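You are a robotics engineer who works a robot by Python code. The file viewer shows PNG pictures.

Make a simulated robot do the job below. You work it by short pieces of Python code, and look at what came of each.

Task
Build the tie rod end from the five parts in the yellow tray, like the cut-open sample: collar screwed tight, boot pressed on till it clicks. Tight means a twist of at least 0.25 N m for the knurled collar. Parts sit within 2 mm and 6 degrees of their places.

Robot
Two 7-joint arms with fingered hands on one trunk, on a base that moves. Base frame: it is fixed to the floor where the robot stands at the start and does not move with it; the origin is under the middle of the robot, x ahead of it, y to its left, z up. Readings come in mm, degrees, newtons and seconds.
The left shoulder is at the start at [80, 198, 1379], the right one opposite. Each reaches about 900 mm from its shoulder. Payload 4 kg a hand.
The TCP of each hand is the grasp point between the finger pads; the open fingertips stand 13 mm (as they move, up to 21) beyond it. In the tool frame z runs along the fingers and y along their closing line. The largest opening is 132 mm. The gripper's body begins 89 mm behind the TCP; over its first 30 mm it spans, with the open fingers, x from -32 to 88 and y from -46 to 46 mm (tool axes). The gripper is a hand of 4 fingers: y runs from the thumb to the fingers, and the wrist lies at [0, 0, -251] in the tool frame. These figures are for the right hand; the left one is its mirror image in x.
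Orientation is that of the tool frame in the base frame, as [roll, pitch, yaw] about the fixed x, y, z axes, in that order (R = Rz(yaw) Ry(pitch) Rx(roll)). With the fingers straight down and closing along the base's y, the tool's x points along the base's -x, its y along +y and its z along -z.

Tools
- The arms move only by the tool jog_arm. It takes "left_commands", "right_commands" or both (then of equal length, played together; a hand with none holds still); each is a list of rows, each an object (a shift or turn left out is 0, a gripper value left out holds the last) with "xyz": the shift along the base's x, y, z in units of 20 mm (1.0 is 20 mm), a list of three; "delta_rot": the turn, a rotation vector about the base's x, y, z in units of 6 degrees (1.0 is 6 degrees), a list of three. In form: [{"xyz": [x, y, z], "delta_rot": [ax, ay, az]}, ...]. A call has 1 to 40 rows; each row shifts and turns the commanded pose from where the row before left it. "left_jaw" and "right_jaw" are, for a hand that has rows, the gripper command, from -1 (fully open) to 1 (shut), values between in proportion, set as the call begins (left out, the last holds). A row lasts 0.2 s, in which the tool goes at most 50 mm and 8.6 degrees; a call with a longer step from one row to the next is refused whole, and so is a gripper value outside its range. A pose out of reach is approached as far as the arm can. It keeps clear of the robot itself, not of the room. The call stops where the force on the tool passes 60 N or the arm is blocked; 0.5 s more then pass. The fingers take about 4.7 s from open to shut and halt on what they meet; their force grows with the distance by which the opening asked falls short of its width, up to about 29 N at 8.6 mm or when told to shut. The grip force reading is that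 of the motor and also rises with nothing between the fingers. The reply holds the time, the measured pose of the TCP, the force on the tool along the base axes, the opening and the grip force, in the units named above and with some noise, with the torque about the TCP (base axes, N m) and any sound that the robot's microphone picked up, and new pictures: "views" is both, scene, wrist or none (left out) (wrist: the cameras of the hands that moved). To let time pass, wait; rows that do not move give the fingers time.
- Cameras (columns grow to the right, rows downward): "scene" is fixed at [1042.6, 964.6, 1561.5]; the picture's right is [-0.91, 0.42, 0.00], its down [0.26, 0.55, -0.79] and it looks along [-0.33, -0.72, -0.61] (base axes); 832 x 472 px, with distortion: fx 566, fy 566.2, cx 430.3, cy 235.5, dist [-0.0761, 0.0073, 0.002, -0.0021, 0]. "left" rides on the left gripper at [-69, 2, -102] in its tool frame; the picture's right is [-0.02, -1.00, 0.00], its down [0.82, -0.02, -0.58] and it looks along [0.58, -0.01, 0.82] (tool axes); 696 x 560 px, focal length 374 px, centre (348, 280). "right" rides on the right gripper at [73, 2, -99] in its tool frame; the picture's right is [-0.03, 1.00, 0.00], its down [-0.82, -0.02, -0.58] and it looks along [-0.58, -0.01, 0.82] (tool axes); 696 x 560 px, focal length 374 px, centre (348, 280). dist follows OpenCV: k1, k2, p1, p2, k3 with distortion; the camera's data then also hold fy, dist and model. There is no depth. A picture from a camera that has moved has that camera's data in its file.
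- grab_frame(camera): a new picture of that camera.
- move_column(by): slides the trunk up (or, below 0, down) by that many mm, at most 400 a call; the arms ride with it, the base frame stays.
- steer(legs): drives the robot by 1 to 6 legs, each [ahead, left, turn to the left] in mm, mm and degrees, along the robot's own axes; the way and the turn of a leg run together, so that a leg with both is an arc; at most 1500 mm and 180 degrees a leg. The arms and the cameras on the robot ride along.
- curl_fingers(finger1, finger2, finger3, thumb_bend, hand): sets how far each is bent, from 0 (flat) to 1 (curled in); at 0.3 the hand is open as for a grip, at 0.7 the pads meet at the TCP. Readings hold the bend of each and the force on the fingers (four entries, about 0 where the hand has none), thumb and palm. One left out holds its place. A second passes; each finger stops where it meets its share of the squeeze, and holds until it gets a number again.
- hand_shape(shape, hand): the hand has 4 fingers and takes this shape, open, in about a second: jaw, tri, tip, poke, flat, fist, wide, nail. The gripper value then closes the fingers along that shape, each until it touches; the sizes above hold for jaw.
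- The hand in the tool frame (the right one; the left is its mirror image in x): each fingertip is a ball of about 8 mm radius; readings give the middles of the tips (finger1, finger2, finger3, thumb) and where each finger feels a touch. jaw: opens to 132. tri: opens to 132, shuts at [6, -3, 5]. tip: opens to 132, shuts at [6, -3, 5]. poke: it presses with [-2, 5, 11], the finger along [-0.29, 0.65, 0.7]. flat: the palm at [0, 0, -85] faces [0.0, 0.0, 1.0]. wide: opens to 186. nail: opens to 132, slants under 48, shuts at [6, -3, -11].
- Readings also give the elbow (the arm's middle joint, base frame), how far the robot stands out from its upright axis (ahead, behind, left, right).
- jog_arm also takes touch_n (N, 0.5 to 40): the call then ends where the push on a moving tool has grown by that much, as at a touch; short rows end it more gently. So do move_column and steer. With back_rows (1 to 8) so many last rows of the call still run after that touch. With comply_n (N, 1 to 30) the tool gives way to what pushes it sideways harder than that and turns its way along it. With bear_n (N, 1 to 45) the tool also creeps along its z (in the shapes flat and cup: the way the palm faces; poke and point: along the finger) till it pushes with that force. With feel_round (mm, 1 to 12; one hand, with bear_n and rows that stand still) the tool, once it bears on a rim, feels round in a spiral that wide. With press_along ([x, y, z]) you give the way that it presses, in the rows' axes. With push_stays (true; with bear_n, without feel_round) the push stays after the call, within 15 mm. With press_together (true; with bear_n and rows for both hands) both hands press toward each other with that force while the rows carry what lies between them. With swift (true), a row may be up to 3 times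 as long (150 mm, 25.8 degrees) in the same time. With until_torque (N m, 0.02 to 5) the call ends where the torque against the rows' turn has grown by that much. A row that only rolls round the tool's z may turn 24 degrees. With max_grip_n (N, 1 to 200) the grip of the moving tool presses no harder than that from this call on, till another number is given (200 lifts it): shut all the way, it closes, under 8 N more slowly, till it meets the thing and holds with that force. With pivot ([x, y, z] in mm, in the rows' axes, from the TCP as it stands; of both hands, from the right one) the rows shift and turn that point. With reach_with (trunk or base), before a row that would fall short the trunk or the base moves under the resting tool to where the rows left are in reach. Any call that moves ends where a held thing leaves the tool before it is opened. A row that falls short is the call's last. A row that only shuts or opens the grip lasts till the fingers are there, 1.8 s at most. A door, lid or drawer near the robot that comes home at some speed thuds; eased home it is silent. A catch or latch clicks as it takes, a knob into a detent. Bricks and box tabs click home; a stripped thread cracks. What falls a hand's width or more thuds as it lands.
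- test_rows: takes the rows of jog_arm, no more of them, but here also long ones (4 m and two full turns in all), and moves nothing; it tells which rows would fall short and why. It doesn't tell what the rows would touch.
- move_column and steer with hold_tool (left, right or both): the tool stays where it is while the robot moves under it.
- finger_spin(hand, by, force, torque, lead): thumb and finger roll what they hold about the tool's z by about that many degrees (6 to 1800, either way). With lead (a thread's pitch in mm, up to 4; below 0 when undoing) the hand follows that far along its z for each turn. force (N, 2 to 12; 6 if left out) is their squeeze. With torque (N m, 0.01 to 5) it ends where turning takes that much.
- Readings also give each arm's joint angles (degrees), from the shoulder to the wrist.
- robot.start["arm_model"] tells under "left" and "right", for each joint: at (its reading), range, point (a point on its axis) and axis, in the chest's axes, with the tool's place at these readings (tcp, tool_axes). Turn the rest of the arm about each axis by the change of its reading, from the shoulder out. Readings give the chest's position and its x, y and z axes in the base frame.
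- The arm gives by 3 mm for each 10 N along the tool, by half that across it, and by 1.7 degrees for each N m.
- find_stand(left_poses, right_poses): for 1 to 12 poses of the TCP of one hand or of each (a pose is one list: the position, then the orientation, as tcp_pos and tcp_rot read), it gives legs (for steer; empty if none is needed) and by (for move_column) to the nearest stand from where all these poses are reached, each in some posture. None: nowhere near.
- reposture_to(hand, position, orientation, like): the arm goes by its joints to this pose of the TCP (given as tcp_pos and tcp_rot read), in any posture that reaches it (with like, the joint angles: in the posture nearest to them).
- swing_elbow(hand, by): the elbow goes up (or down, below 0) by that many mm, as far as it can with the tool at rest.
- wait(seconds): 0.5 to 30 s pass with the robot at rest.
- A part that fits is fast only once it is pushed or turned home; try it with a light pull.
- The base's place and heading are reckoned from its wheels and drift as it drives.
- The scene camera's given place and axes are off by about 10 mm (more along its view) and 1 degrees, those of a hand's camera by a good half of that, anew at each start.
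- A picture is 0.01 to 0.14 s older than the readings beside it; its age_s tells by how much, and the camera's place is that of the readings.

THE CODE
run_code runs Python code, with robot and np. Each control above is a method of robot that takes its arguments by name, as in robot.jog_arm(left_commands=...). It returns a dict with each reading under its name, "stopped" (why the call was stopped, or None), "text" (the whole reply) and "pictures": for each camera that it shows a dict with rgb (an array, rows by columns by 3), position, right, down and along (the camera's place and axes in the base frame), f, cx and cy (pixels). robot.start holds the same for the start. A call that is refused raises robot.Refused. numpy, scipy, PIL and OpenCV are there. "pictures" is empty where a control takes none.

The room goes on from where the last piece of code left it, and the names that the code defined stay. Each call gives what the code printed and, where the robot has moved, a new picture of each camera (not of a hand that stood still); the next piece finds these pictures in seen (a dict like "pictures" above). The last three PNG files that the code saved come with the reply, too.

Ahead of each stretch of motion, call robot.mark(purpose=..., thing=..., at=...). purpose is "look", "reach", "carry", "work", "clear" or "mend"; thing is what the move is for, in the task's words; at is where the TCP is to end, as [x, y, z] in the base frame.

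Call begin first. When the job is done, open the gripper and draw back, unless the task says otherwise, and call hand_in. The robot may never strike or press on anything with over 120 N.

Request:
begin()

```text
The code runs in /workdir/runs/start0.
clock: 0.0
left_tcp_pos: [435.2, 292.5, 987.0]
left_tcp_rot: [179.8, 0.0, 180.0]
left_ft_force: [-0.2, 0.2, 0.2]
left_wrist_torque: [-0.01, -0.02, 0.02]
left_grip_width: 131.9
left_gripper_force: 0.0
left_shape: jaw
left_bend: [0.3, 0.3, 0.3, 0.3]
left_finger forces: [0.0, 0.1, 0.1, 0.1, 0.1, 0.1]
left_fingertips: [[-18.0, 73.7, 4.8], [18.1, 74.0, 4.9], [18.0, -73.5, 4.6], [-17.9, -74.1, 4.7]]
left_joint angles: [14.8, -31.6, 84.9, 57.6, 56.7, -143.8, 132.0]
left_elbow: [144.6, 216.7, 1165.0]
right_tcp_pos: [386.8, -39.8, 985.9]
right_tcp_rot: [-180.0, 0.0, -180.0]
right_ft_force: [0.3, 0.6, -0.2]
right_wrist_torque: [-0.01, -0.03, -0.01]
right_grip_width: 131.6
right_gripper_force: 0.1
right_shape: jaw
right_bend: [0.3, 0.3, 0.3, 0.3]
right_finger forces: [0.0, 0.0, 0.0, 0.0, 0.0, 0.0]
right_fingertips: [[18.3, 74.3, 5.7], [-17.7, 74.1, 4.7], [-17.9, -73.6, 5.4], [17.8, -73.8, 5.2]]
right_joint angles: [-27.3, -28.4, 69.1, 77.4, 105.8, 163.9, 43.1]
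right_elbow: [130.3, -171.2, 1128.2]
trunk travel left (down, up): [-788.0, 52.0]
robot x, y, heading: [-4.1, -0.8, 0.1]
stands out: [530.0, 275.0, 375.0, 310.0]
chest position: [2.6, 0.8, 1378.4]
chest axes: [[1.0, 0.0, -0.0014], [0.0, 1.0, -0.0005], [0.0014, 0.0005, 1.0]]
at 0 s; pictures: scene, right, left
```

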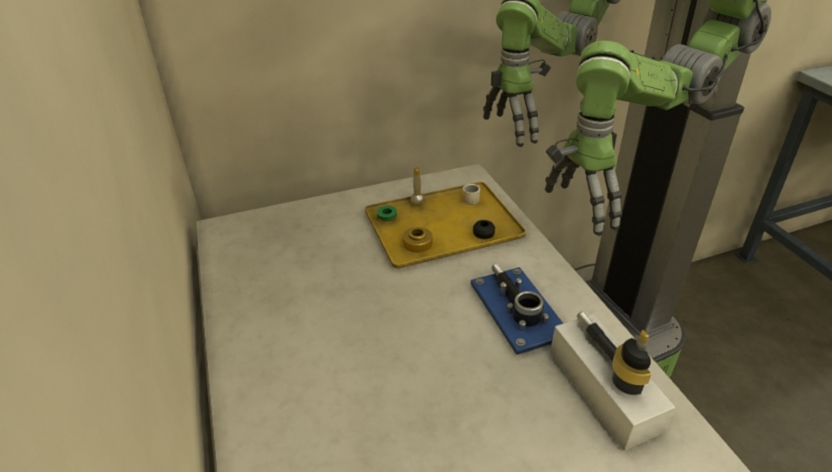

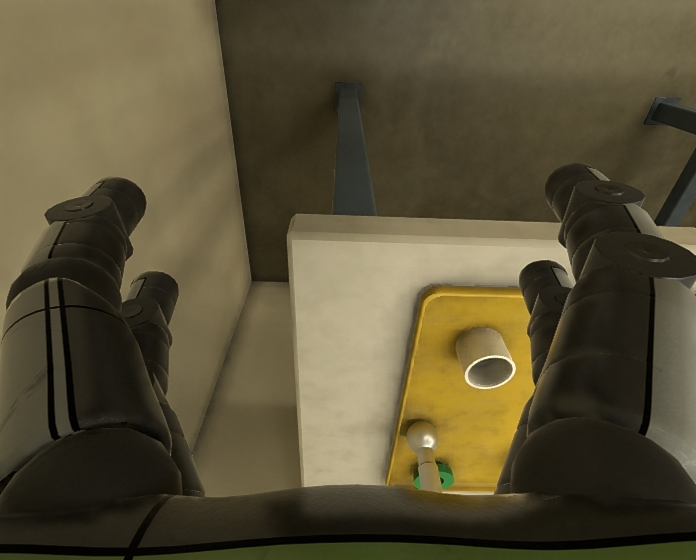

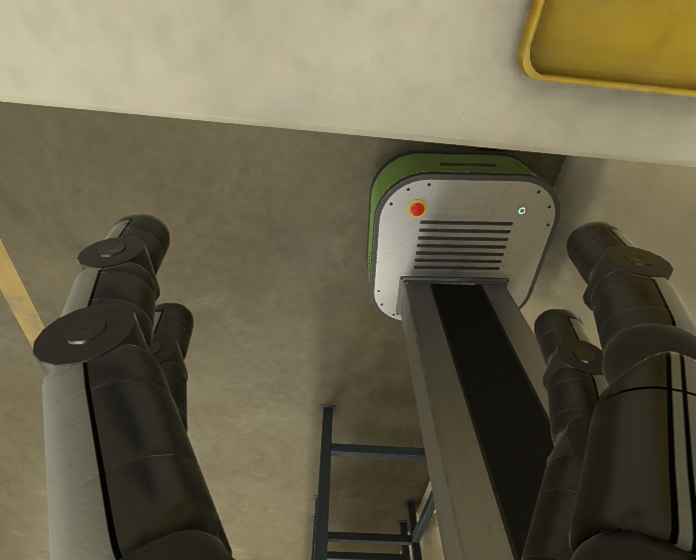

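```python
import numpy as np, cv2
from PIL import Image
S=robot.start
print(S.keys())
for k,v in S['pictures'].items():
    print(k,{a:(b if a!='rgb' else b.shape) for a,b in v.items()})
print(S['arm_model'])
def crop(p,x0,y0,x1,y1,s,name):
    im=p['rgb'] if isinstance(p,dict) else p
    c=cv2.resize(np.ascontiguousarray(im[y0:y1,x0:x1]),None,fx=s,fy=s,interpolation=cv2.INTER_CUBIC)
    Image.fromarray(c).save(name)
sc=S['pictures']['scene']
crop(sc,355,155,535,275,6,'a.png')
crop(sc,460,250,690,460,5,'b.png')
```

```text
dict_keys(['stopped', 'text', 'clock', 'left_tcp_pos', 'left_tcp_rot', 'left_ft_force', 'left_wrist_torque', 'left_grip_width', 'left_gripper_force', 'left_shape', 'left_bend', 'left_finger forces', 'left_fingertips', 'left_joint angles', 'left_elbow', 'right_tcp_pos', 'right_tcp_rot', 'right_ft_force', 'right_wrist_torque', 'right_grip_width', 'right_gripper_force', 'right_shape', 'right_bend', 'right_finger forces', 'right_fingertips', 'right_joint angles', 'right_elbow', 'trunk travel left (down, up)', 'robot x, y, heading', 'stands out', 'chest position', 'chest axes', 'pictures', 'arm_model'])
scene {'position': array([1042.6,  964.6, 1561.5]), 'right': array([-0.908 ,  0.4191,  0.    ]), 'down': array([ 0.2552,  0.5528, -0.7933]), 'along': array([-0.3324, -0.7202, -0.6089]), 'f': 566.0, 'cx': 430.3, 'cy': 235.5, 'fy': 566.2, 'dist': array([-0.0761,  0.0073,  0.002 , -0.0021,  0.    ]), 'model': 'radial', 'age_s': 0.12, 'rgb': (472, 832, 3)}
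right {'position': array([ 313.3,  -38. , 1085.9]), 'right': array([2.530e-02, 9.997e-01, 9.000e-04]), 'down': array([ 0.8161, -0.0212,  0.5775]), 'along': array([ 0.5773, -0.0139, -0.8165]), 'f': 373.9, 'cx': 348.0, 'cy': 280.0, 'age_s': 0.102, 'rgb': (560, 696, 3)}
left {'position': array([ 505.7,  293.9, 1087.3]), 'right': array([ 0.0241, -0.9997, -0.0018]), 'down': array([-0.8164, -0.0208,  0.5771]), 'along': array([-0.5769, -0.0125, -0.8167]), 'f': 373.9, 'cx': 348.0, 'cy': 280.0, 'age_s': 0.094, 'rgb': (560, 696, 3)}
{'left': {'at': [14.77, -31.61, 84.91, 57.57, 56.74, -143.76, 131.96], 'range': [[-107.0, 107.0], [-66.0, 124.0], [-26.0, 95.0], [2.0, 147.0], [-164.0, 164.0], [-164.0, 164.0], [-172.0, 172.0]], 'point': [[77.9, 196.8, 100.4], [78.0, 196.8, 0.3], [-6.9, 174.5, -142.8], [144.3, 214.3, -214.0], [244.9, 240.9, -212.8], [432.2, 290.3, -138.5], [432.4, 290.4, -208.5]], 'axis': [[-0.0014, -0.0005, 1.0], [0.255, -0.9669, -0.0001], [0.255, -0.9669, -0.0001], [0.255, -0.9669, -0.0001], [-0.903, -0.2381, -0.3577], [-0.581, -0.6445, 0.4972], [-0.003, -0.002, 1.0]], 'slides': [False, False, False, False, False, False, False], 'tcp': [433.0, 290.8, -389.9], 'tool_axes': [[-1.0, 0.0007, -0.003], [0.0007, 1.0, 0.002], [0.003, 0.002, -1.0]]}, 'right': {'at': [-27.27, -28.36, 69.06, 77.39, 105.8, 163.88, 43.08], 'range': [[-107.0, 107.0], [-66.0, 124.0], [-26.0, 95.0], [2.0, 147.0], [-164.0, 164.0], [-164.0, 164.0], [-172.0, 172.0]], 'point': [[77.9, -198.3, 100.2], [78.0, -198.2, 0.2], [7.3, -234.7, -147.8], [129.1, -171.9, -251.4], [220.7, -124.7, -237.0], [383.3, -40.9, -139.1], [383.4, -40.8, -209.1]], 'axis': [[0.0014, 0.0005, -1.0], [0.4582, -0.8888, 0.0002], [0.4582, -0.8888, 0.0002], [0.4582, -0.8888, 0.0002], [0.7835, 0.404, 0.4722], [0.6336, 0.5918, -0.4984],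 [0.0021, 0.0008, -1.0]], 'slides': [False, False, False, False, False, False, False], 'tcp': [383.8, -40.7, -390.4], 'tool_axes': [[-1.0, 0.0, -0.0021], [0.0, 1.0, 0.0008], [0.0021, 0.0008, -1.0]]}}
at 0 s; pictures: a.png, b.png
```

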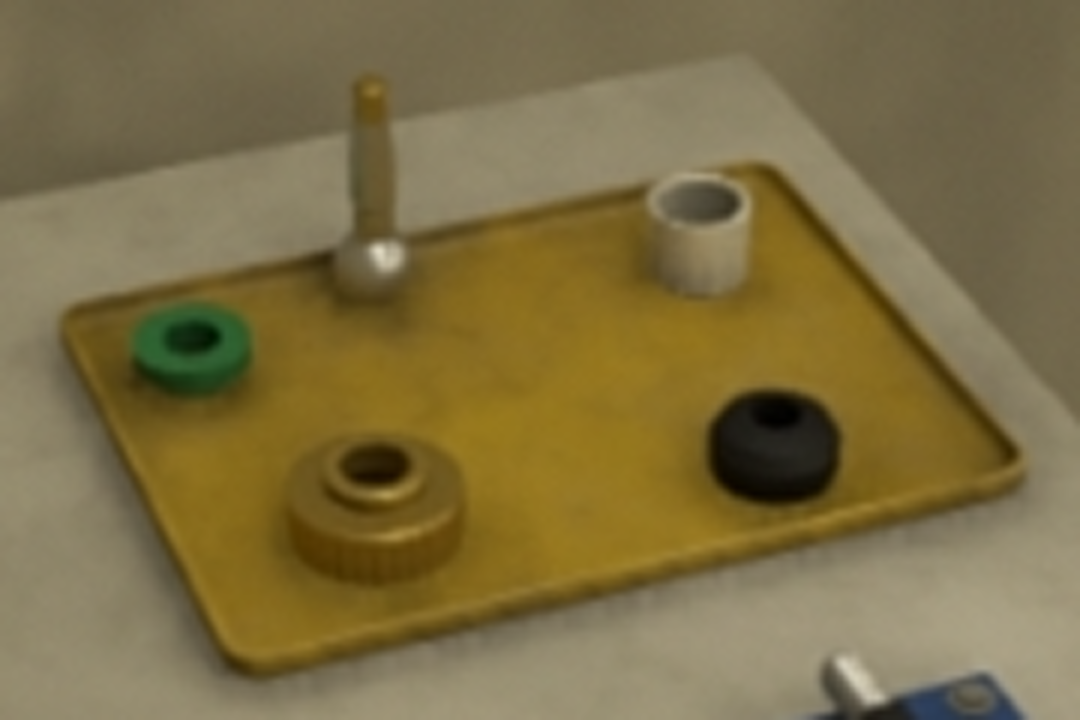

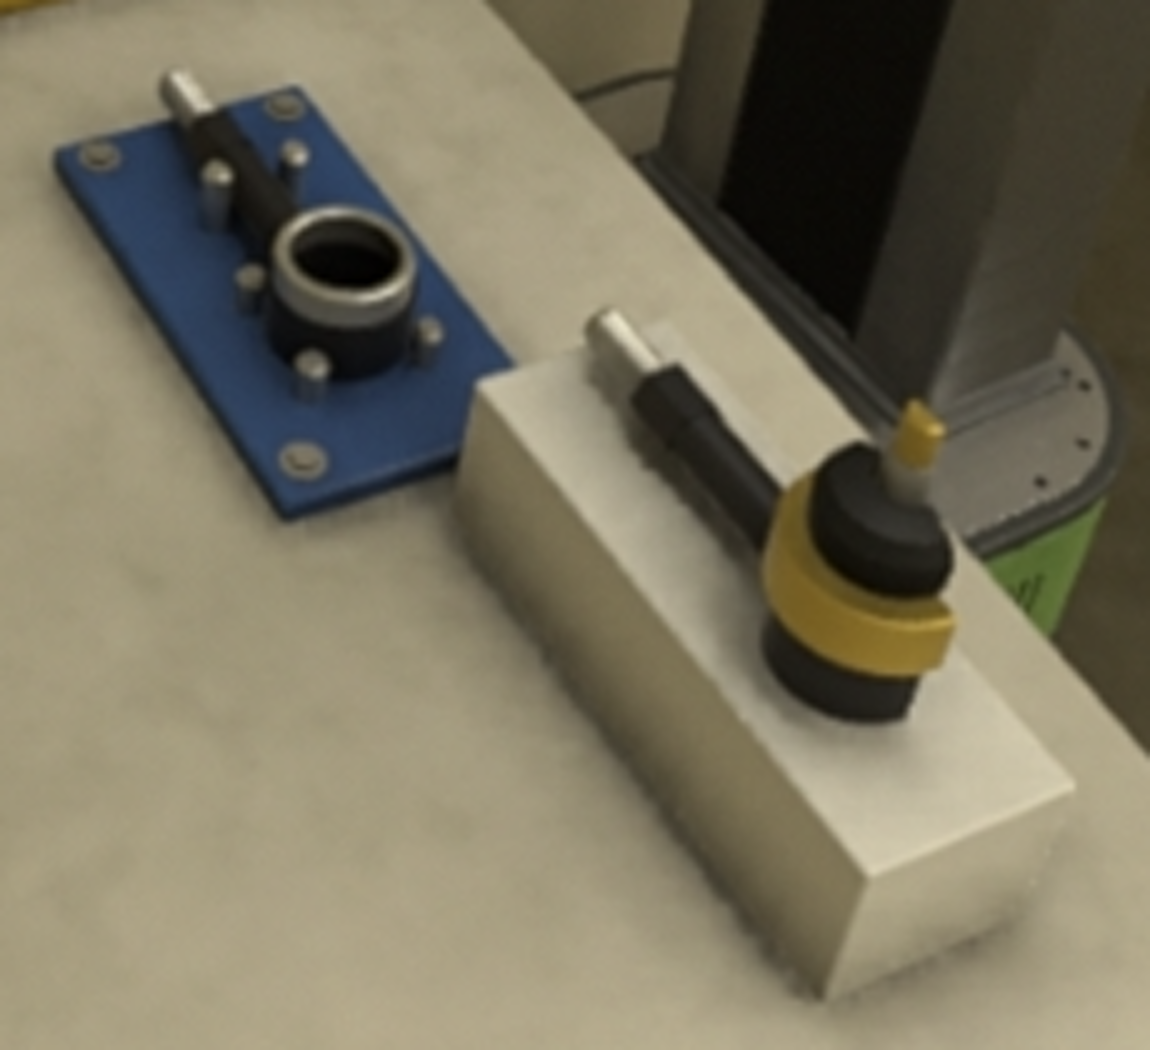

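```python
from scipy.spatial.transform import Rotation as Rot
from scipy.optimize import least_squares
np.set_printoptions(precision=2,suppress=True,linewidth=150)
def ray(p,u,v):
    fx=p['f'];fy=p.get('fy',fx)
    if 'dist' in p:
        K=np.array([[fx,0,p['cx']],[0,fy,p['cy']],[0,0,1]])
        x,y=cv2.undistortPoints(np.array([[[u,v]]],float),K,np.array(p['dist']))[0,0]
    else: x,y=(u-p['cx'])/fx,(v-p['cy'])/fy
    d=np.array(p['along'])+x*np.array(p['right'])+y*np.array(p['down'])
    return np.array(p['position'],float),d/np.linalg.norm(d)
def proj(p,P):
    P=np.atleast_2d(P)-np.array(p['position'])
    z=P@np.array(p['along']);x=P@np.array(p['right'])/z;y=P@np.array(p['down'])/z
    if 'dist' in p:
        k1,k2,p1,p2,k3=p['dist'];r2=x*x+y*y;s=1+k1*r2+k2*r2*r2+k3*r2**3
        x,y=x*s+2*p1*x*y+p2*(r2+2*x*x),y*s+p1*(r2+2*y*y)+2*p2*x*y
    return np.stack([p['cx']+p['f']*x,p['cy']+p.get('fy',p['f'])*y],-1)
def onz(p,u,v,z):
    o,d=ray(p,u,v);return o+d*(z-o[2])/d[2]
def tri(*obs):
    A=np.zeros((3,3));b=np.zeros(3);rs=[]
    for p,u,v in obs:
        o,d=ray(p,u,v);M=np.eye(3)-np.outer(d,d);A+=M;b+=M@o;rs.append((o,M))
    X=np.linalg.solve(A,b);return X,[round(float(np.linalg.norm(M@(X-o))),1) for o,M in rs]
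R0=S['pictures']['right'];L0=S['pictures']['left']
print('cup top',tri((sc,355+699/6,155+199/6),(R0,490,372)))
print('ball',tri((sc,355+372/6,155+266/6),(R0,422,436)))
print('tray corner',tri((sc,355+765/6,155+163/6),(R0,424,289)))
print('table corner',tri((sc,355+745/6,155+55/6),(R0,291,233)))
print('tray corner2',tri((sc,355+1022/6,155+470/6),(L0,526,74)))
crop(R0,370,270,550,500,4,'a.png')
```

```text
cup top (array([530.02,  63.02, 898.64]), [1.9, 1.9])
ball (array([642.54,  25.88, 878.91]), [1.9, 1.9])
tray corner (array([473.35,  13.57, 870.61]), [1.6, 1.6])
table corner (array([431.38, -78.13, 859.65]), [2.0, 2.0])
tray corner2 (array([478.9 , 200.99, 856.27]), [5.1, 5.1])
at 0 s; pictures: a.png
```

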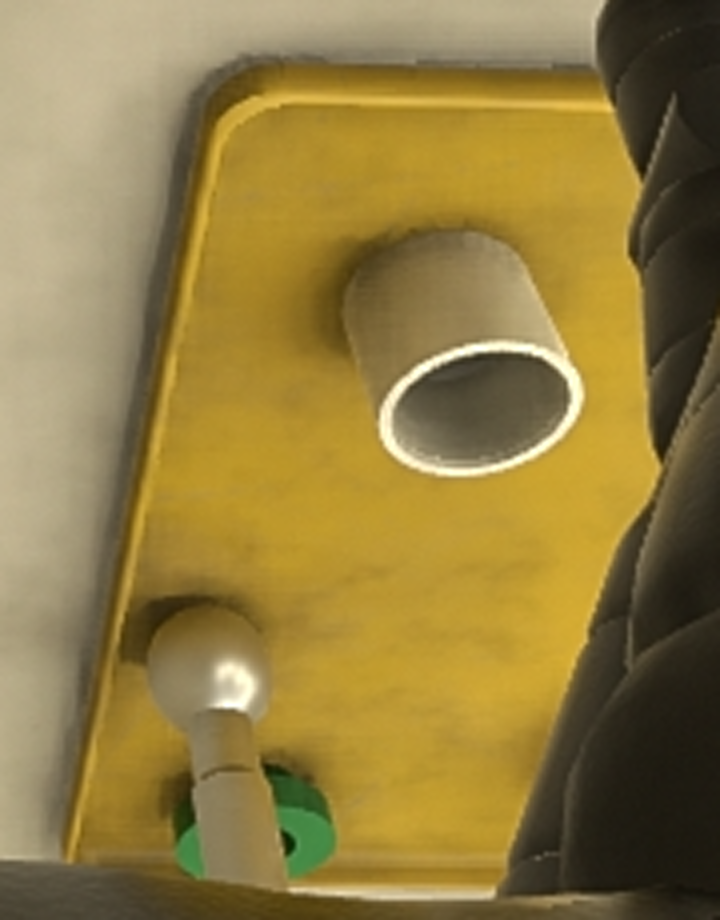

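```python
A=lambda x,y:(355+x/6,155+y/6)
B=lambda x,y:(460+x/5,250+y/5)
for n,uv,z in [('green top',A(192,340),875),('collar top',A(375,463),890),('boot top',A(775,410),888),('cup top',A(699,199),897),('ball',A(372,266),878),('stud top',A(370,85),950),
 ('hous top',B(343,255),910),('plate1',B(55,155),868),('plate2',B(298,88),868),('plate3',B(285,510),868),('rod end',B(175,85),890),
 ('block bot',B(828,1000),860),('block bot2',B(455,520),860),('tray',A(65,320),868),('tray',A(245,670),868),('tray',A(1022,470),868),('tray',A(765,163),868),('table',(197,221),860),('table',(215,470),860),('table',(745,470),860)]:
    print(n,onz(sc,*uv,z))
for z in (900,920,940,960):
    print(z,[onz(sc,*B(*q),z) for q in [(870,878),(1075,785),(478,382),(835,690),(920,410),(605,325)]])
ims=[robot.grab_frame(camera='scene')['pictures']['scene']['rgb'].astype(float) for i in range(8)]
av=np.mean(ims,0); av8=np.clip(255*(av/255)**0.7,0,255).astype(np.uint8)
crop(av8,355,155,535,275,7,'a.png');crop(av8,460,250,690,460,5,'b.png');crop(av8,460,0,780,250,4,'c.png')
```

```text
green top [716.13  39.43 875.  ]
collar top [694.34 150.07 890.  ]
boot top [559.59 176.91 888.  ]
cup top [528.11  63.09 897.  ]
ball [641.74  27.4  878.  ]
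stud top [638.96  21.9  950.  ]
hous top [613.98 422.73 910.  ]
plate1 [653.68 299.05 868.  ]
plate2 [553.09 304.46 868.  ]
plate3 [666.1  478.76 868.  ]
rod end [608.52 305.08 890.  ]
block bot [617.82 689.48 860.  ]
block bot2 [614.24 500.15 860.  ]
tray [749.56  -0.76 868.  ]
tray [763.02 204.43 868.  ]
tray [485.86 218.5  868.  ]
tray [470.58  11.8  868.  ]
table [1089.3  -120.09  860.  ]
table [1137.36  482.09  860.  ]
table [489.51 787.37 860.  ]
900 [array([607.53, 680.93, 900.  ]), array([534.93, 682.92, 900.  ]), array([599.52, 482.02, 900.  ]), array([575.03, 627.15, 900.  ]), array([478.05, 552.88, 900.  ]), array([547.05, 478.71, 900.  ])]
920 [array([620.68, 689.51, 920.  ]), array([550.28, 691.44, 920.  ]), array([612.91, 496.61, 920.  ]), array([589.16, 637.36, 920.  ]), array([495.12, 565.33, 920.  ]), array([562.03, 493.4 , 920.  ])]
940 [array([633.84, 698.08, 940.  ]), array([565.63, 699.95, 940.  ]), array([626.31, 511.2 , 940.  ]), array([603.3 , 647.56, 940.  ]), array([512.19, 577.77, 940.  ]), array([577.02, 508.09, 940.  ])]
960 [array([646.99, 706.66, 960.  ]), array([580.98, 708.47, 960.  ]), array([639.71, 525.79, 960.  ]), array([617.44, 657.76, 960.  ]), array([529.26, 590.22, 960.  ]), array([592.  , 522.78, 960.  ])]
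at 0 s; pictures: a.png, b.png, c.png
```

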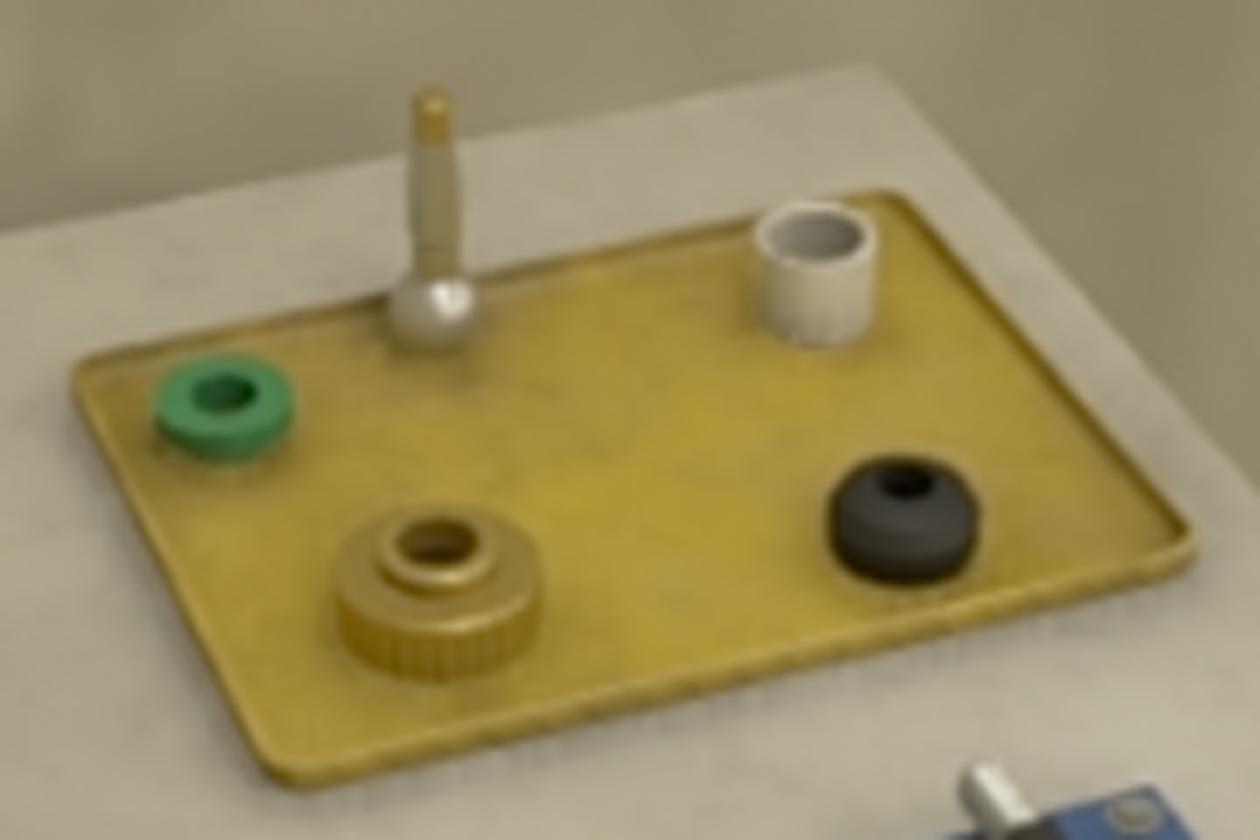

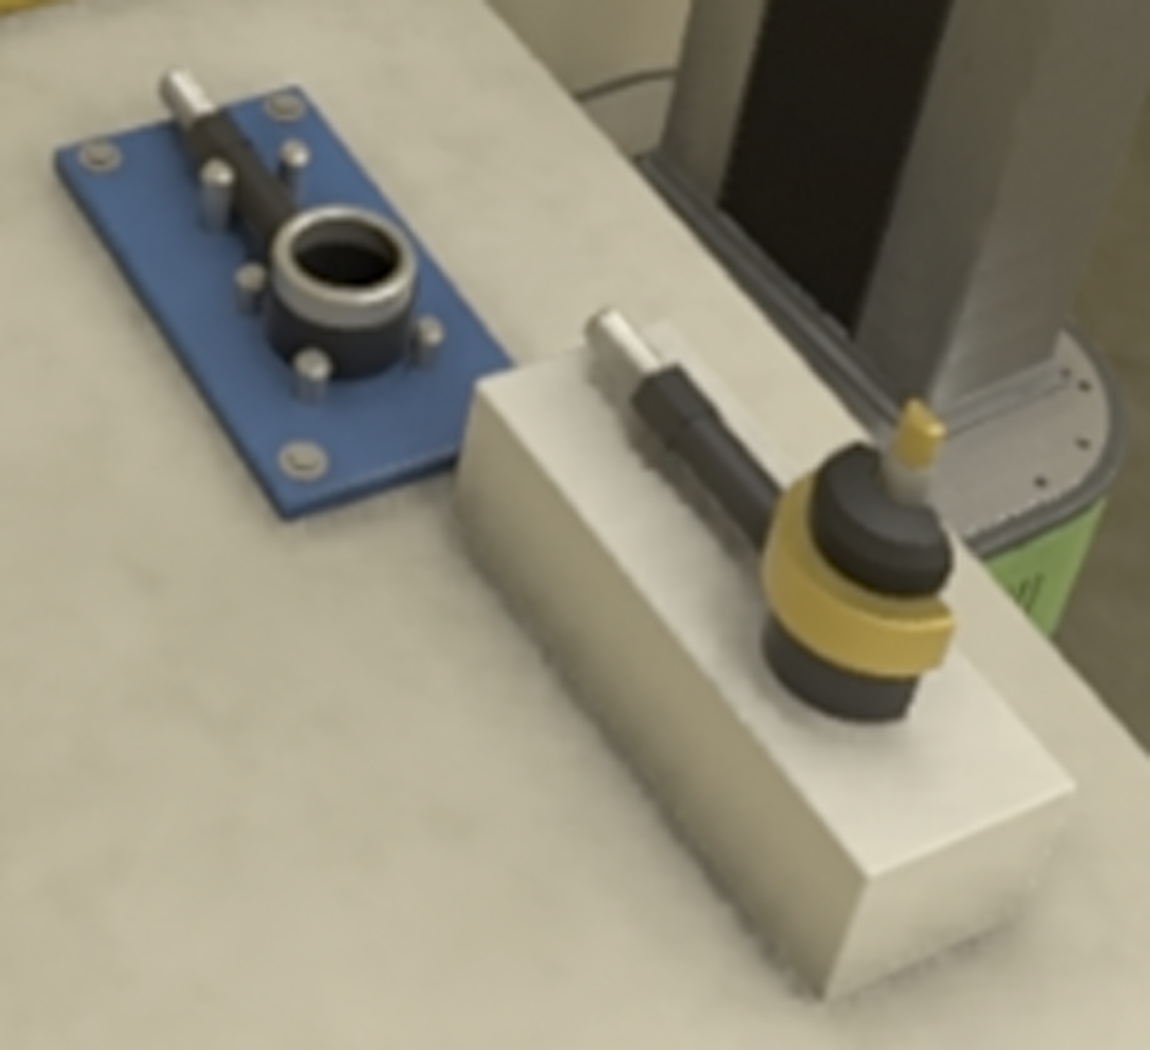

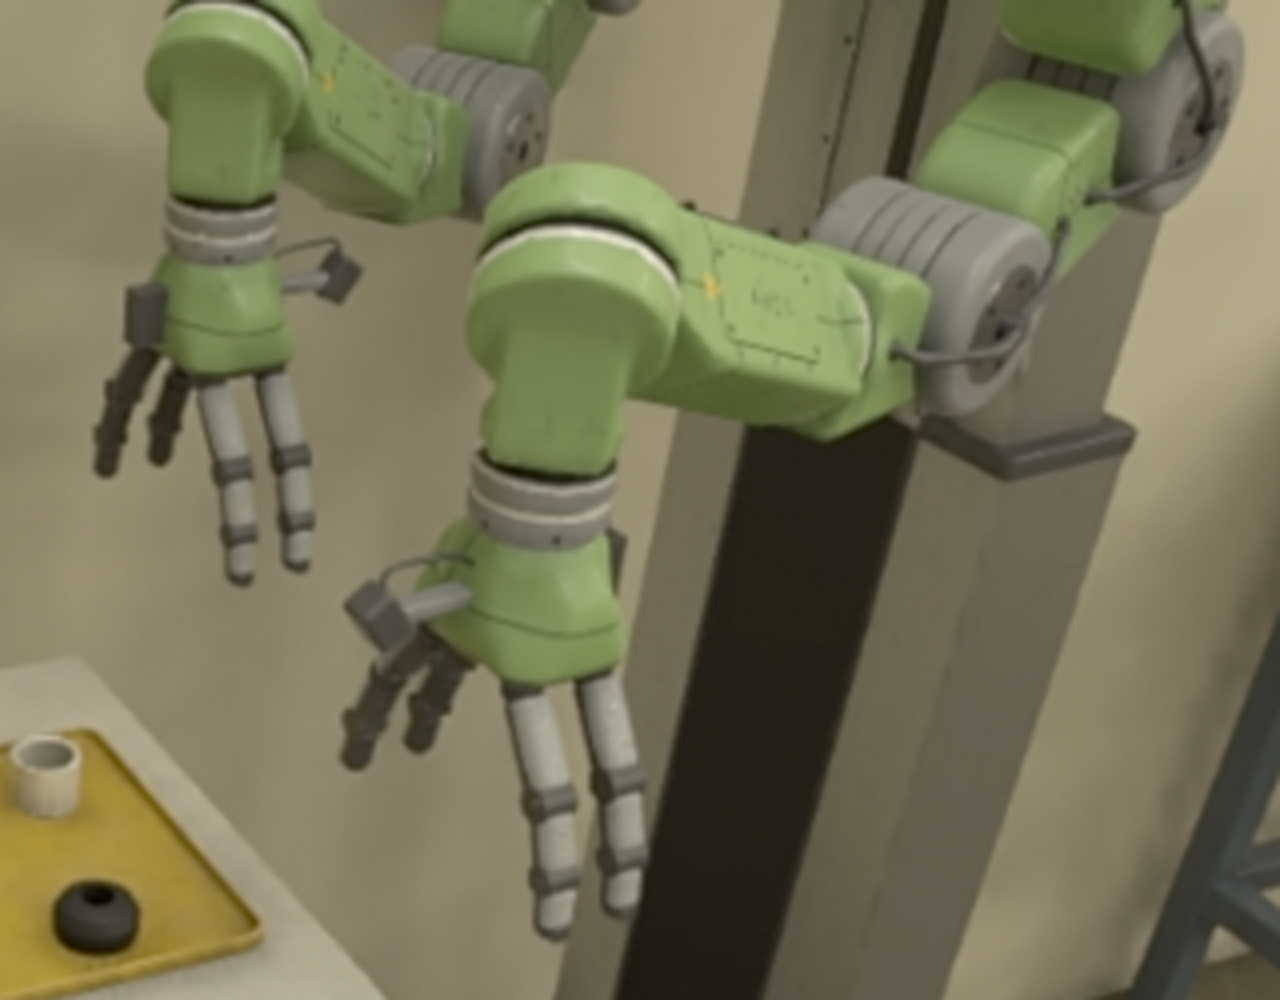

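```python
print('legs',onz(R0,348,92,0),onz(R0,660,110,0),'base front',onz(L0,470,153,50),onz(L0,470,178,300))
last={'r':S}
def pose(h,r=None):
    r=r or last['r'];return np.array(r[h+'_tcp_pos'],float),Rot.from_euler('xyz',r[h+'_tcp_rot'],degrees=True)
def down(az,h='right',tilt=0):
    # az: azimuth in which the hand camera looks
    a=np.radians(az);t=np.radians(tilt);hd=np.array([np.cos(a),np.sin(a),0]);up=np.array([0,0,1.])
    z=np.sin(t)*hd-np.cos(t)*up;x=np.cos(t)*hd+np.sin(t)*up
    if h=='right':x=-x
    return Rot.from_matrix(np.stack([x,np.cross(z,x),z],1))
def path_rows(p0,r0,pts,r1=None,vmax=36,wmax=8,rad=30,rspan=(0,1),nmin=2):
    P=[np.array(p0,float)]+[np.array(q,float) for q in pts]
    Q=[P[0]]
    for i in range(1,len(P)-1):
        a,b,c=P[i-1:i+2];la,lc=np.linalg.norm(a-b),np.linalg.norm(c-b)
        s=b+(a-b)/la*min(rad,la/2);e=b+(c-b)/lc*min(rad,lc/2)
        for t in np.linspace(0,1,12):Q.append((1-t)**2*s+2*t*(1-t)*b+t*t*e)
    Q.append(P[-1]);Q=np.array(Q)
    L=np.r_[0,np.cumsum(np.linalg.norm(np.diff(Q,axis=0),axis=1)+1e-9)]
    rv=np.zeros(3) if r1 is None else (r1*r0.inv()).as_rotvec(degrees=True)
    for n in range(nmin,41):
        k=np.arange(n)+.5;w=np.minimum(1,np.minimum(k,n-k)/2.5);s=np.r_[0,np.cumsum(w)]/w.sum()
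        X=np.stack([np.interp(s*L[-1],L,Q[:,j]) for j in range(3)],1)
        f=np.clip((s-rspan[0])/(rspan[1]-rspan[0]),0,1)
        if np.diff(s).max()*L[-1]<=vmax and np.diff(f).max()*np.linalg.norm(rv)<=wmax:break
    return [{'xyz':(d/20).tolist(),'delta_rot':(g*rv/6).tolist()} for d,g in zip(np.diff(X,axis=0),np.diff(f))]
def show(r,h='right'):
    last['r']=r
    print('stopped:',r['stopped'],'| t',r['clock'])
    for k in ['tcp_pos','tcp_rot','ft_force','wrist_torque','grip_width','gripper_force','finger forces','fingertips','joint angles']:print(' ',k,r.get(h+'_'+k))
    for k in r:
        if k not in S and k not in('pictures',):print(' *',k,r[k])
    return r
e=lambda R:R.as_euler('xyz',degrees=True).tolist()
off=np.array([120,310,0])
tg=[[716,39,872],[642,27,930],[528,63,890],[694,150,875],[560,177,875],[614,423,915],[614,423,1010]]
r=robot.find_stand(right_poses=[list(map(float,np.array(t)-off))+e(down(0)) for t in tg]);print(r['text'])
p0,r0=pose('left')
def left_rows(pt,az,tilt,n=30):
    k=np.arange(n)+.5;w=np.minimum(1,np.minimum(k,n-k)/2.5);s=np.r_[0,np.cumsum(w)]/w.sum()
    Rs=[down(180+(az-180)*t,'left',tilt*t*t) for t in s]
    return [{'xyz':((np.array(pt)-p0)*(s[i+1]-s[i])/20).tolist(),'delta_rot':((Rs[i+1]*Rs[i].inv()).as_rotvec(degrees=True)/6).tolist()} for i in range(n)]
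for pt,az,tl in [([478,636,985],-28,18),([478,636,965],-28,22)]:
    print(robot.test_rows(left_commands=left_rows(np.array(pt)-off,az,tl))['text'])
```

```text
legs [477.09 -41.18   0.  ] [542.26 797.77   0.  ] base front [207.06 -45.58  50.  ] [225.97  24.91 300.  ]
legs: [[75.0, 0.0, 0.0]]
by: 0.0
every row is in reach
left fingertips at the last pose, as now bent (base frame): [[309.0, 266.0, 975.0], [339.0, 250.0, 986.0], [409.0, 381.0, 986.0], [379.0, 397.0, 975.0]]
every row is in reach
left fingertips at the last pose, as now bent (base frame): [[309.0, 266.0, 954.0], [339.0, 250.0, 968.0], [409.0, 381.0, 967.0], [379.0, 396.0, 954.0]]
at 0 s; pictures: scene
```

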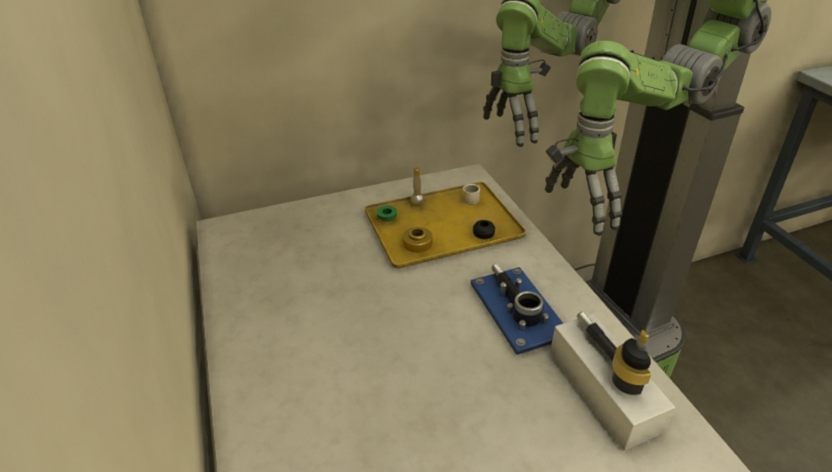

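```python
pr,rr=pose('right')
for t in tg:
    rows=[{'xyz':((np.array(t)-off-pr)/20).tolist()}]
    print(t,robot.test_rows(right_commands=rows)['text'].split('\nright fingertips')[0], '|', robot.find_stand(right_poses=[list(map(float,np.array(t)-off))+e(down(0))])['text'].replace('\n',' '))
M=S['arm_model']
def fk(h,q):
    m=M[h];R=np.eye(3);t=np.zeros(3);pts=[]
    for i in range(7):
        a=np.array(m['axis'][i]);a/=np.linalg.norm(a);c=np.array(m['point'][i]);pts.append(R@c+t)
        Ri=Rot.from_rotvec(a*np.radians(q[i]-m['at'][i])).as_matrix()
        t=R@(c-Ri@c)+t;R=R@Ri
    return R@np.array(m['tcp'])+t,R@np.array(m['tool_axes']).T,np.array(pts)
def ik(h,p,R,q0):
    lo,hi=np.array(M[h]['range']).T
    def f(q):
        a,b,_=fk(h,q);return np.r_[a-p,5*(Rot.from_matrix(b)*R.inv()).as_rotvec(degrees=True),0.01*(q-q0)]
    s=least_squares(f,np.clip(q0,lo+.5,hi-.5),bounds=(lo,hi));return s.x,np.linalg.norm(s.fun[:6])
for t in tg:
    q,er=ik('right',np.array(t)-off-np.array(S['chest position']),down(0),np.array(M['right']['at']));print(t,q,round(er,1),fk('right',q)[2][3]+off+S['chest position'])
```

```text
[716, 39, 872] every row is in reach | legs: [[75.0, 0.0, 0.0]] by: 0.0
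[642, 27, 930] every row is in reach | legs: [] by: 0.0
[528, 63, 890] every row is in reach | legs: [] by: 0.0
[694, 150, 875] every row is in reach | legs: [] by: -100.0
[560, 177, 875] every row is in reach | legs: [] by: 0.0
[614, 423, 915] every row is in reach | legs: [[75.0, 0.0, 0.0]] by: 0.0
[614, 423, 1010] every row is in reach | legs: [] by: -100.0
[716, 39, 872] [  8.15  21.91  27.35  44.14 142.09 114.49  43.99] 0.0 [ 412.38   82.48 1140.75]
[642, 27, 930] [ 11.    -0.3   47.85  59.86 128.   137.24  27.04] 0.0 [ 345.72   84.63 1124.02]
[528, 63, 890] [  8.65 -27.07  52.17  80.76 130.   134.4   31.39] 0.0 [ 228.19  108.64 1092.2 ]
[694, 150, 875] [ -4.32  14.06  32.25  50.41 139.39 119.44  53.74] 0.0 [ 387.67  126.86 1125.96]
[560, 177, 875] [-10.15 -17.91  46.26  75.44 132.45 130.8   52.62] 0.0 [ 259.95  123.32 1088.12]
[614, 423, 915] [-36.91  20.18  30.23  50.79 135.26 126.48  82.16] 0.0 [ 369.16  239.1  1141.96]
[614, 423, 1010] [-36.91  20.97  38.99  54.14 116.83 151.64  63.73] 0.0 [ 379.68  247.   1169.18]
at 0 s; pictures: scene
```

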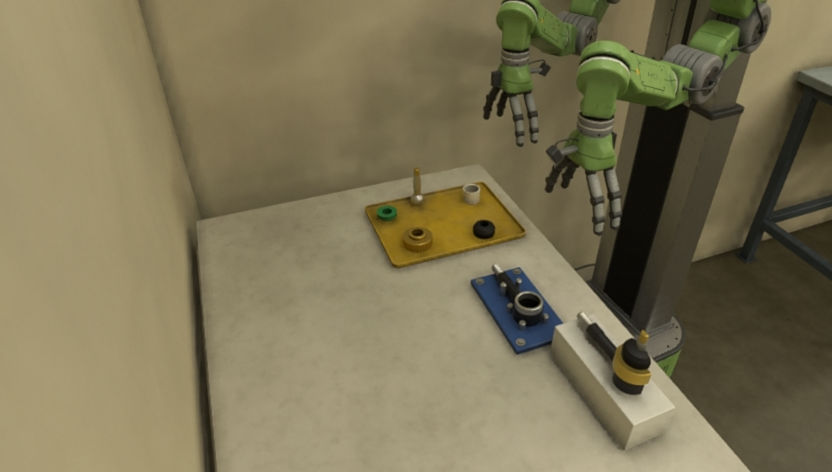

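```python
off=np.array([140,310,0])
rows=left_rows(np.array([472,636,975])-off,-28,20)
t=robot.test_rows(left_commands=rows)['text'];print(t)
if t.startswith('every'):
    robot.mark(purpose='look',thing='cut-open sample',at=[472,636,975])
    r=show(robot.jog_arm(left_commands=rows,views='wrist'),'left');L1=r['pictures']['left']
    r=show(robot.steer(legs=[[140,310,0]]),'left');print(r['text'])
    L2=robot.grab_frame(camera='left')['pictures']['left'];R2=robot.grab_frame(camera='right')['pictures']['right']
    Image.fromarray(L1['rgb']).save('a.png')
```

```text
every row is in reach
left fingertips at the last pose, as now bent (base frame): [[284.0, 266.0, 966.0], [314.0, 250.0, 978.0], [384.0, 381.0, 978.0], [354.0, 397.0, 965.0]]
stopped: None | t 6.5
  tcp_pos [333.4, 323.4, 976.6]
  tcp_rot [179.9, -20.1, -28.0]
  ft_force [-0.3, 0.7, 0.0]
  wrist_torque [-0.01, -0.02, -0.02]
  grip_width 131.9
  gripper_force 0.0
  finger forces [0.0, 0.0, 0.0, 0.0, 0.0, 0.0]
  fingertips [[-18.0, 73.7, 4.8], [18.1, 74.0, 4.9], [18.0, -73.5, 4.6], [-17.9, -74.1, 4.7]]
  joint angles [43.6, -39.8, 51.2, 108.9, 80.3, -147.3, -92.7]
 * left joints allow a turn about the tool's z of [90.0, 0.0]
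stopped: None | t 9.8
  tcp_pos [475.0, 637.0, 973.8]
  tcp_rot [179.7, -20.0, -27.9]
  ft_force [-0.1, 0.5, 0.9]
  wrist_torque [-0.04, 0.0, -0.01]
  grip_width 131.9
  gripper_force 0.1
  finger forces [0.0, 0.0, 0.0, 0.1, 0.0, 0.0]
  fingertips [[-18.0, 73.7, 4.8], [18.1, 74.0, 4.9], [18.0, -73.5, 4.6], [-17.9, -74.1, 4.7]]
  joint angles [43.5, -39.8, 51.5, 108.6, 80.4, -147.5, -92.5]
clock: 9.8
left_tcp_pos: [475.0, 637.0, 973.8]
left_tcp_rot: [179.7, -20.0, -27.9]
left_ft_force: [-0.1, 0.5, 0.9]
left_wrist_torque: [-0.04, 0.0, -0.01]
left_grip_width: 131.9
left_gripper_force: 0.1
left_shape: jaw
left_bend: [0.3, 0.3, 0.3, 0.3]
left_finger forces: [0.0, 0.0, 0.0, 0.1, 0.0, 0.0]
left_fingertips: [[-18.0, 73.7, 4.8], [18.1, 74.0, 4.9], [18.0, -73.5, 4.6], [-17.9, -74.1, 4.7]]
left_joint angles: [43.5, -39.8, 51.5, 108.6, 80.4, -147.5, -92.5]
left_elbow: [196.5, 482.0, 1090.7]
right_tcp_pos: [529.0, 271.9, 986.7]
right_tcp_rot: [-179.9, -0.1, 179.9]
right_ft_force: [0.5, 0.2, -0.4]
right_wrist_torque: [-0.03, -0.01, -0.02]
right_grip_width: 131.6
right_gripper_force: 0.1
right_shape: jaw
right_bend: [0.3, 0.3, 0.3, 0.3]
right_finger forces: [0.0, 0.1, 0.1, 0.1, 0.1, 0.0]
right_fingertips: [[18.3, 74.3, 5.7], [-17.7, 74.1, 4.7], [-17.9, -73.6, 5.4], [17.8, -73.8, 5.2]]
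right_joint angles: [-27.2, -28.6, 70.1, 76.6, 105.4, 164.3, 42.6]
right_elbow: [270.4, 142.3, 1127.9]
trunk travel left (down, up): [-785.0, 55.0]
robot x, y, heading: [142.7, 311.1, 0.1]
stands out: [449.0, 275.0, 428.0, 309.0]
chest position: [142.9, 314.2, 1376.4]
chest axes: [[1.0, -0.0013, -0.0016], [0.0013, 1.0, -0.0016], [0.0016, 0.0016, 1.0]]
at 10 s; pictures: scene, right, left, a.png
```

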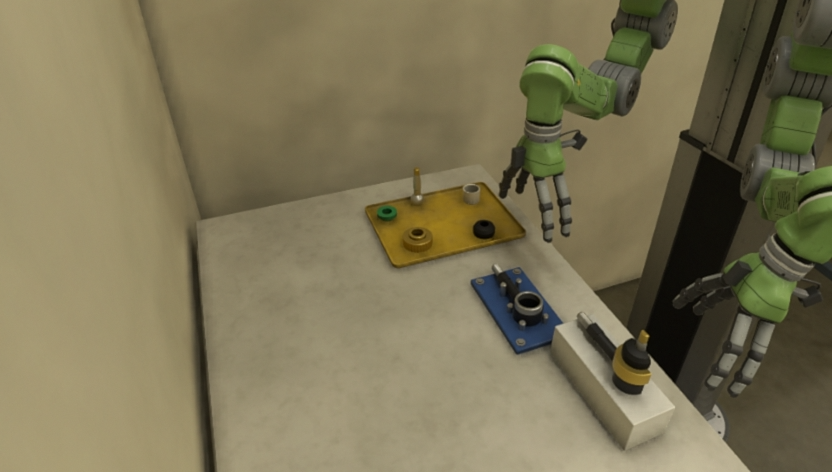

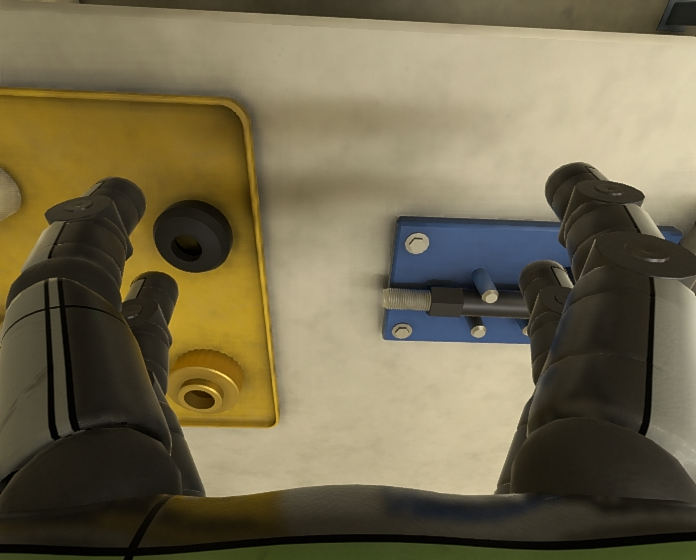

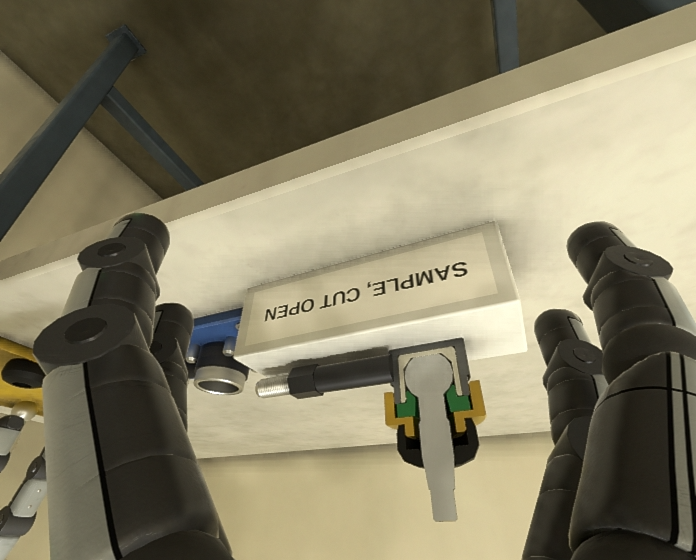

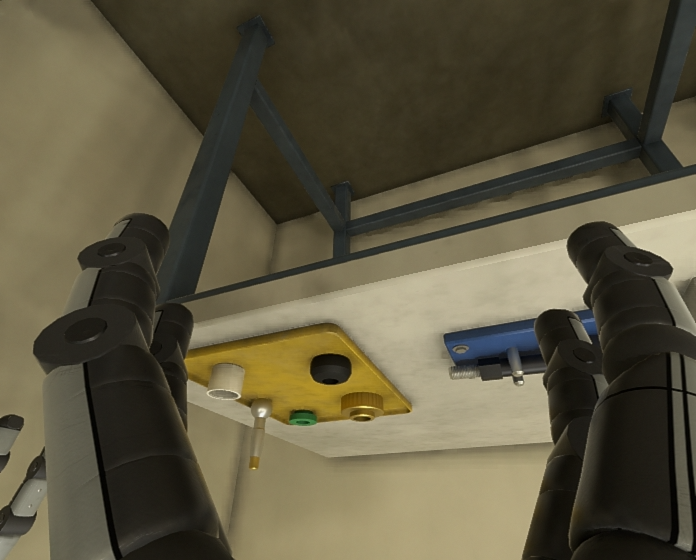

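```python
def grab(c,n=6):
    ps=[robot.grab_frame(camera=c)['pictures'][c] for i in range(n)]
    p=dict(ps[-1]);p['rgb']=np.mean([q['rgb'].astype(float) for q in ps],0).round().astype(np.uint8)
    for k in['position','right','down','along']:p[k]=np.mean([q[k] for q in ps],0)
    return p
L2=grab('left');R2=grab('right');SC=grab('scene')
print(L2['position'],R2['position'])
print('stud top',tri((L2,444,520),(SC,*B(930,412))),'blockcorner',tri((L2,527,351),(SC,*B(870,878))),tri((L2,519,300),(SC,*B(1075,785))))
print('hous',tri((L2,219,386),(SC,*B(343,255))))
def rect(p,o,ax,ay,xr,yr,s,name=None,grid=10,gam=0.8):
    xs=np.arange(xr[0],xr[1],1/s);ys=np.arange(yr[1],yr[0],-1/s)
    X,Y=np.meshgrid(xs,ys);P=np.array(o)+X[...,None]*np.array(ax)+Y[...,None]*np.array(ay)
    uv=proj(p,P.reshape(-1,3)).reshape(*X.shape,2).astype(np.float32)
    im=cv2.remap(p['rgb'],uv[...,0],uv[...,1],cv2.INTER_CUBIC);im=(255*(im/255.)**gam).astype(np.uint8)
    if grid:
        g=im.copy()
        for x in np.arange(np.ceil(xr[0]/grid)*grid,xr[1],grid):
            u=int((x-xr[0])*s);cv2.line(g,(u,0),(u,len(ys)),(255,0,0),1);cv2.putText(im,'%d'%x,(u+2,12),0,.4,(255,0,0));cv2.putText(g,'%d'%x,(u+2,12),0,.4,(255,0,0))
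        for y in np.arange(np.ceil(yr[0]/grid)*grid,yr[1],grid):
            v=int((yr[1]-y)*s);cv2.line(g,(0,v),(len(xs),v),(255,0,0),1);cv2.putText(im,'%d'%y,(2,v-2),0,.4,(255,0,0));cv2.putText(g,'%d'%y,(2,v-2),0,.4,(255,0,0))
        im=cv2.addWeighted(im,.65,g,.35,0)
    if name:Image.fromarray(im).save(name)
    return im
X=tri((L2,444,520),(SC,*B(930,412)))[0]
rect(L2,[X[0],X[1],0],[-0.04,-1,0],[0,0,1],(-45,45),(905,1025),9,'a.png')
crop(L2['rgb'][::-1,::-1],696-500,560-530,696-370,560-330,6,'b.png')
crop(L1['rgb'][::-1,::-1],696-400,560-480,696-195,560-340,6,'c.png')
```

```text
[ 385.6  683.4 1048.2] [ 455.1  273.5 1085.8]
stud top (array([ 590.02,  634.41, 1037.45]), [4.9, 4.9]) blockcorner (array([636.4 , 691.87, 944.79]), [7.7, 7.7]) (array([568.91, 694.14, 944.66]), [7.3, 7.3])
hous (array([626.18, 437.03, 934.65]), [5.1, 5.1])
at 10 s; pictures: a.png, b.png, c.png
```

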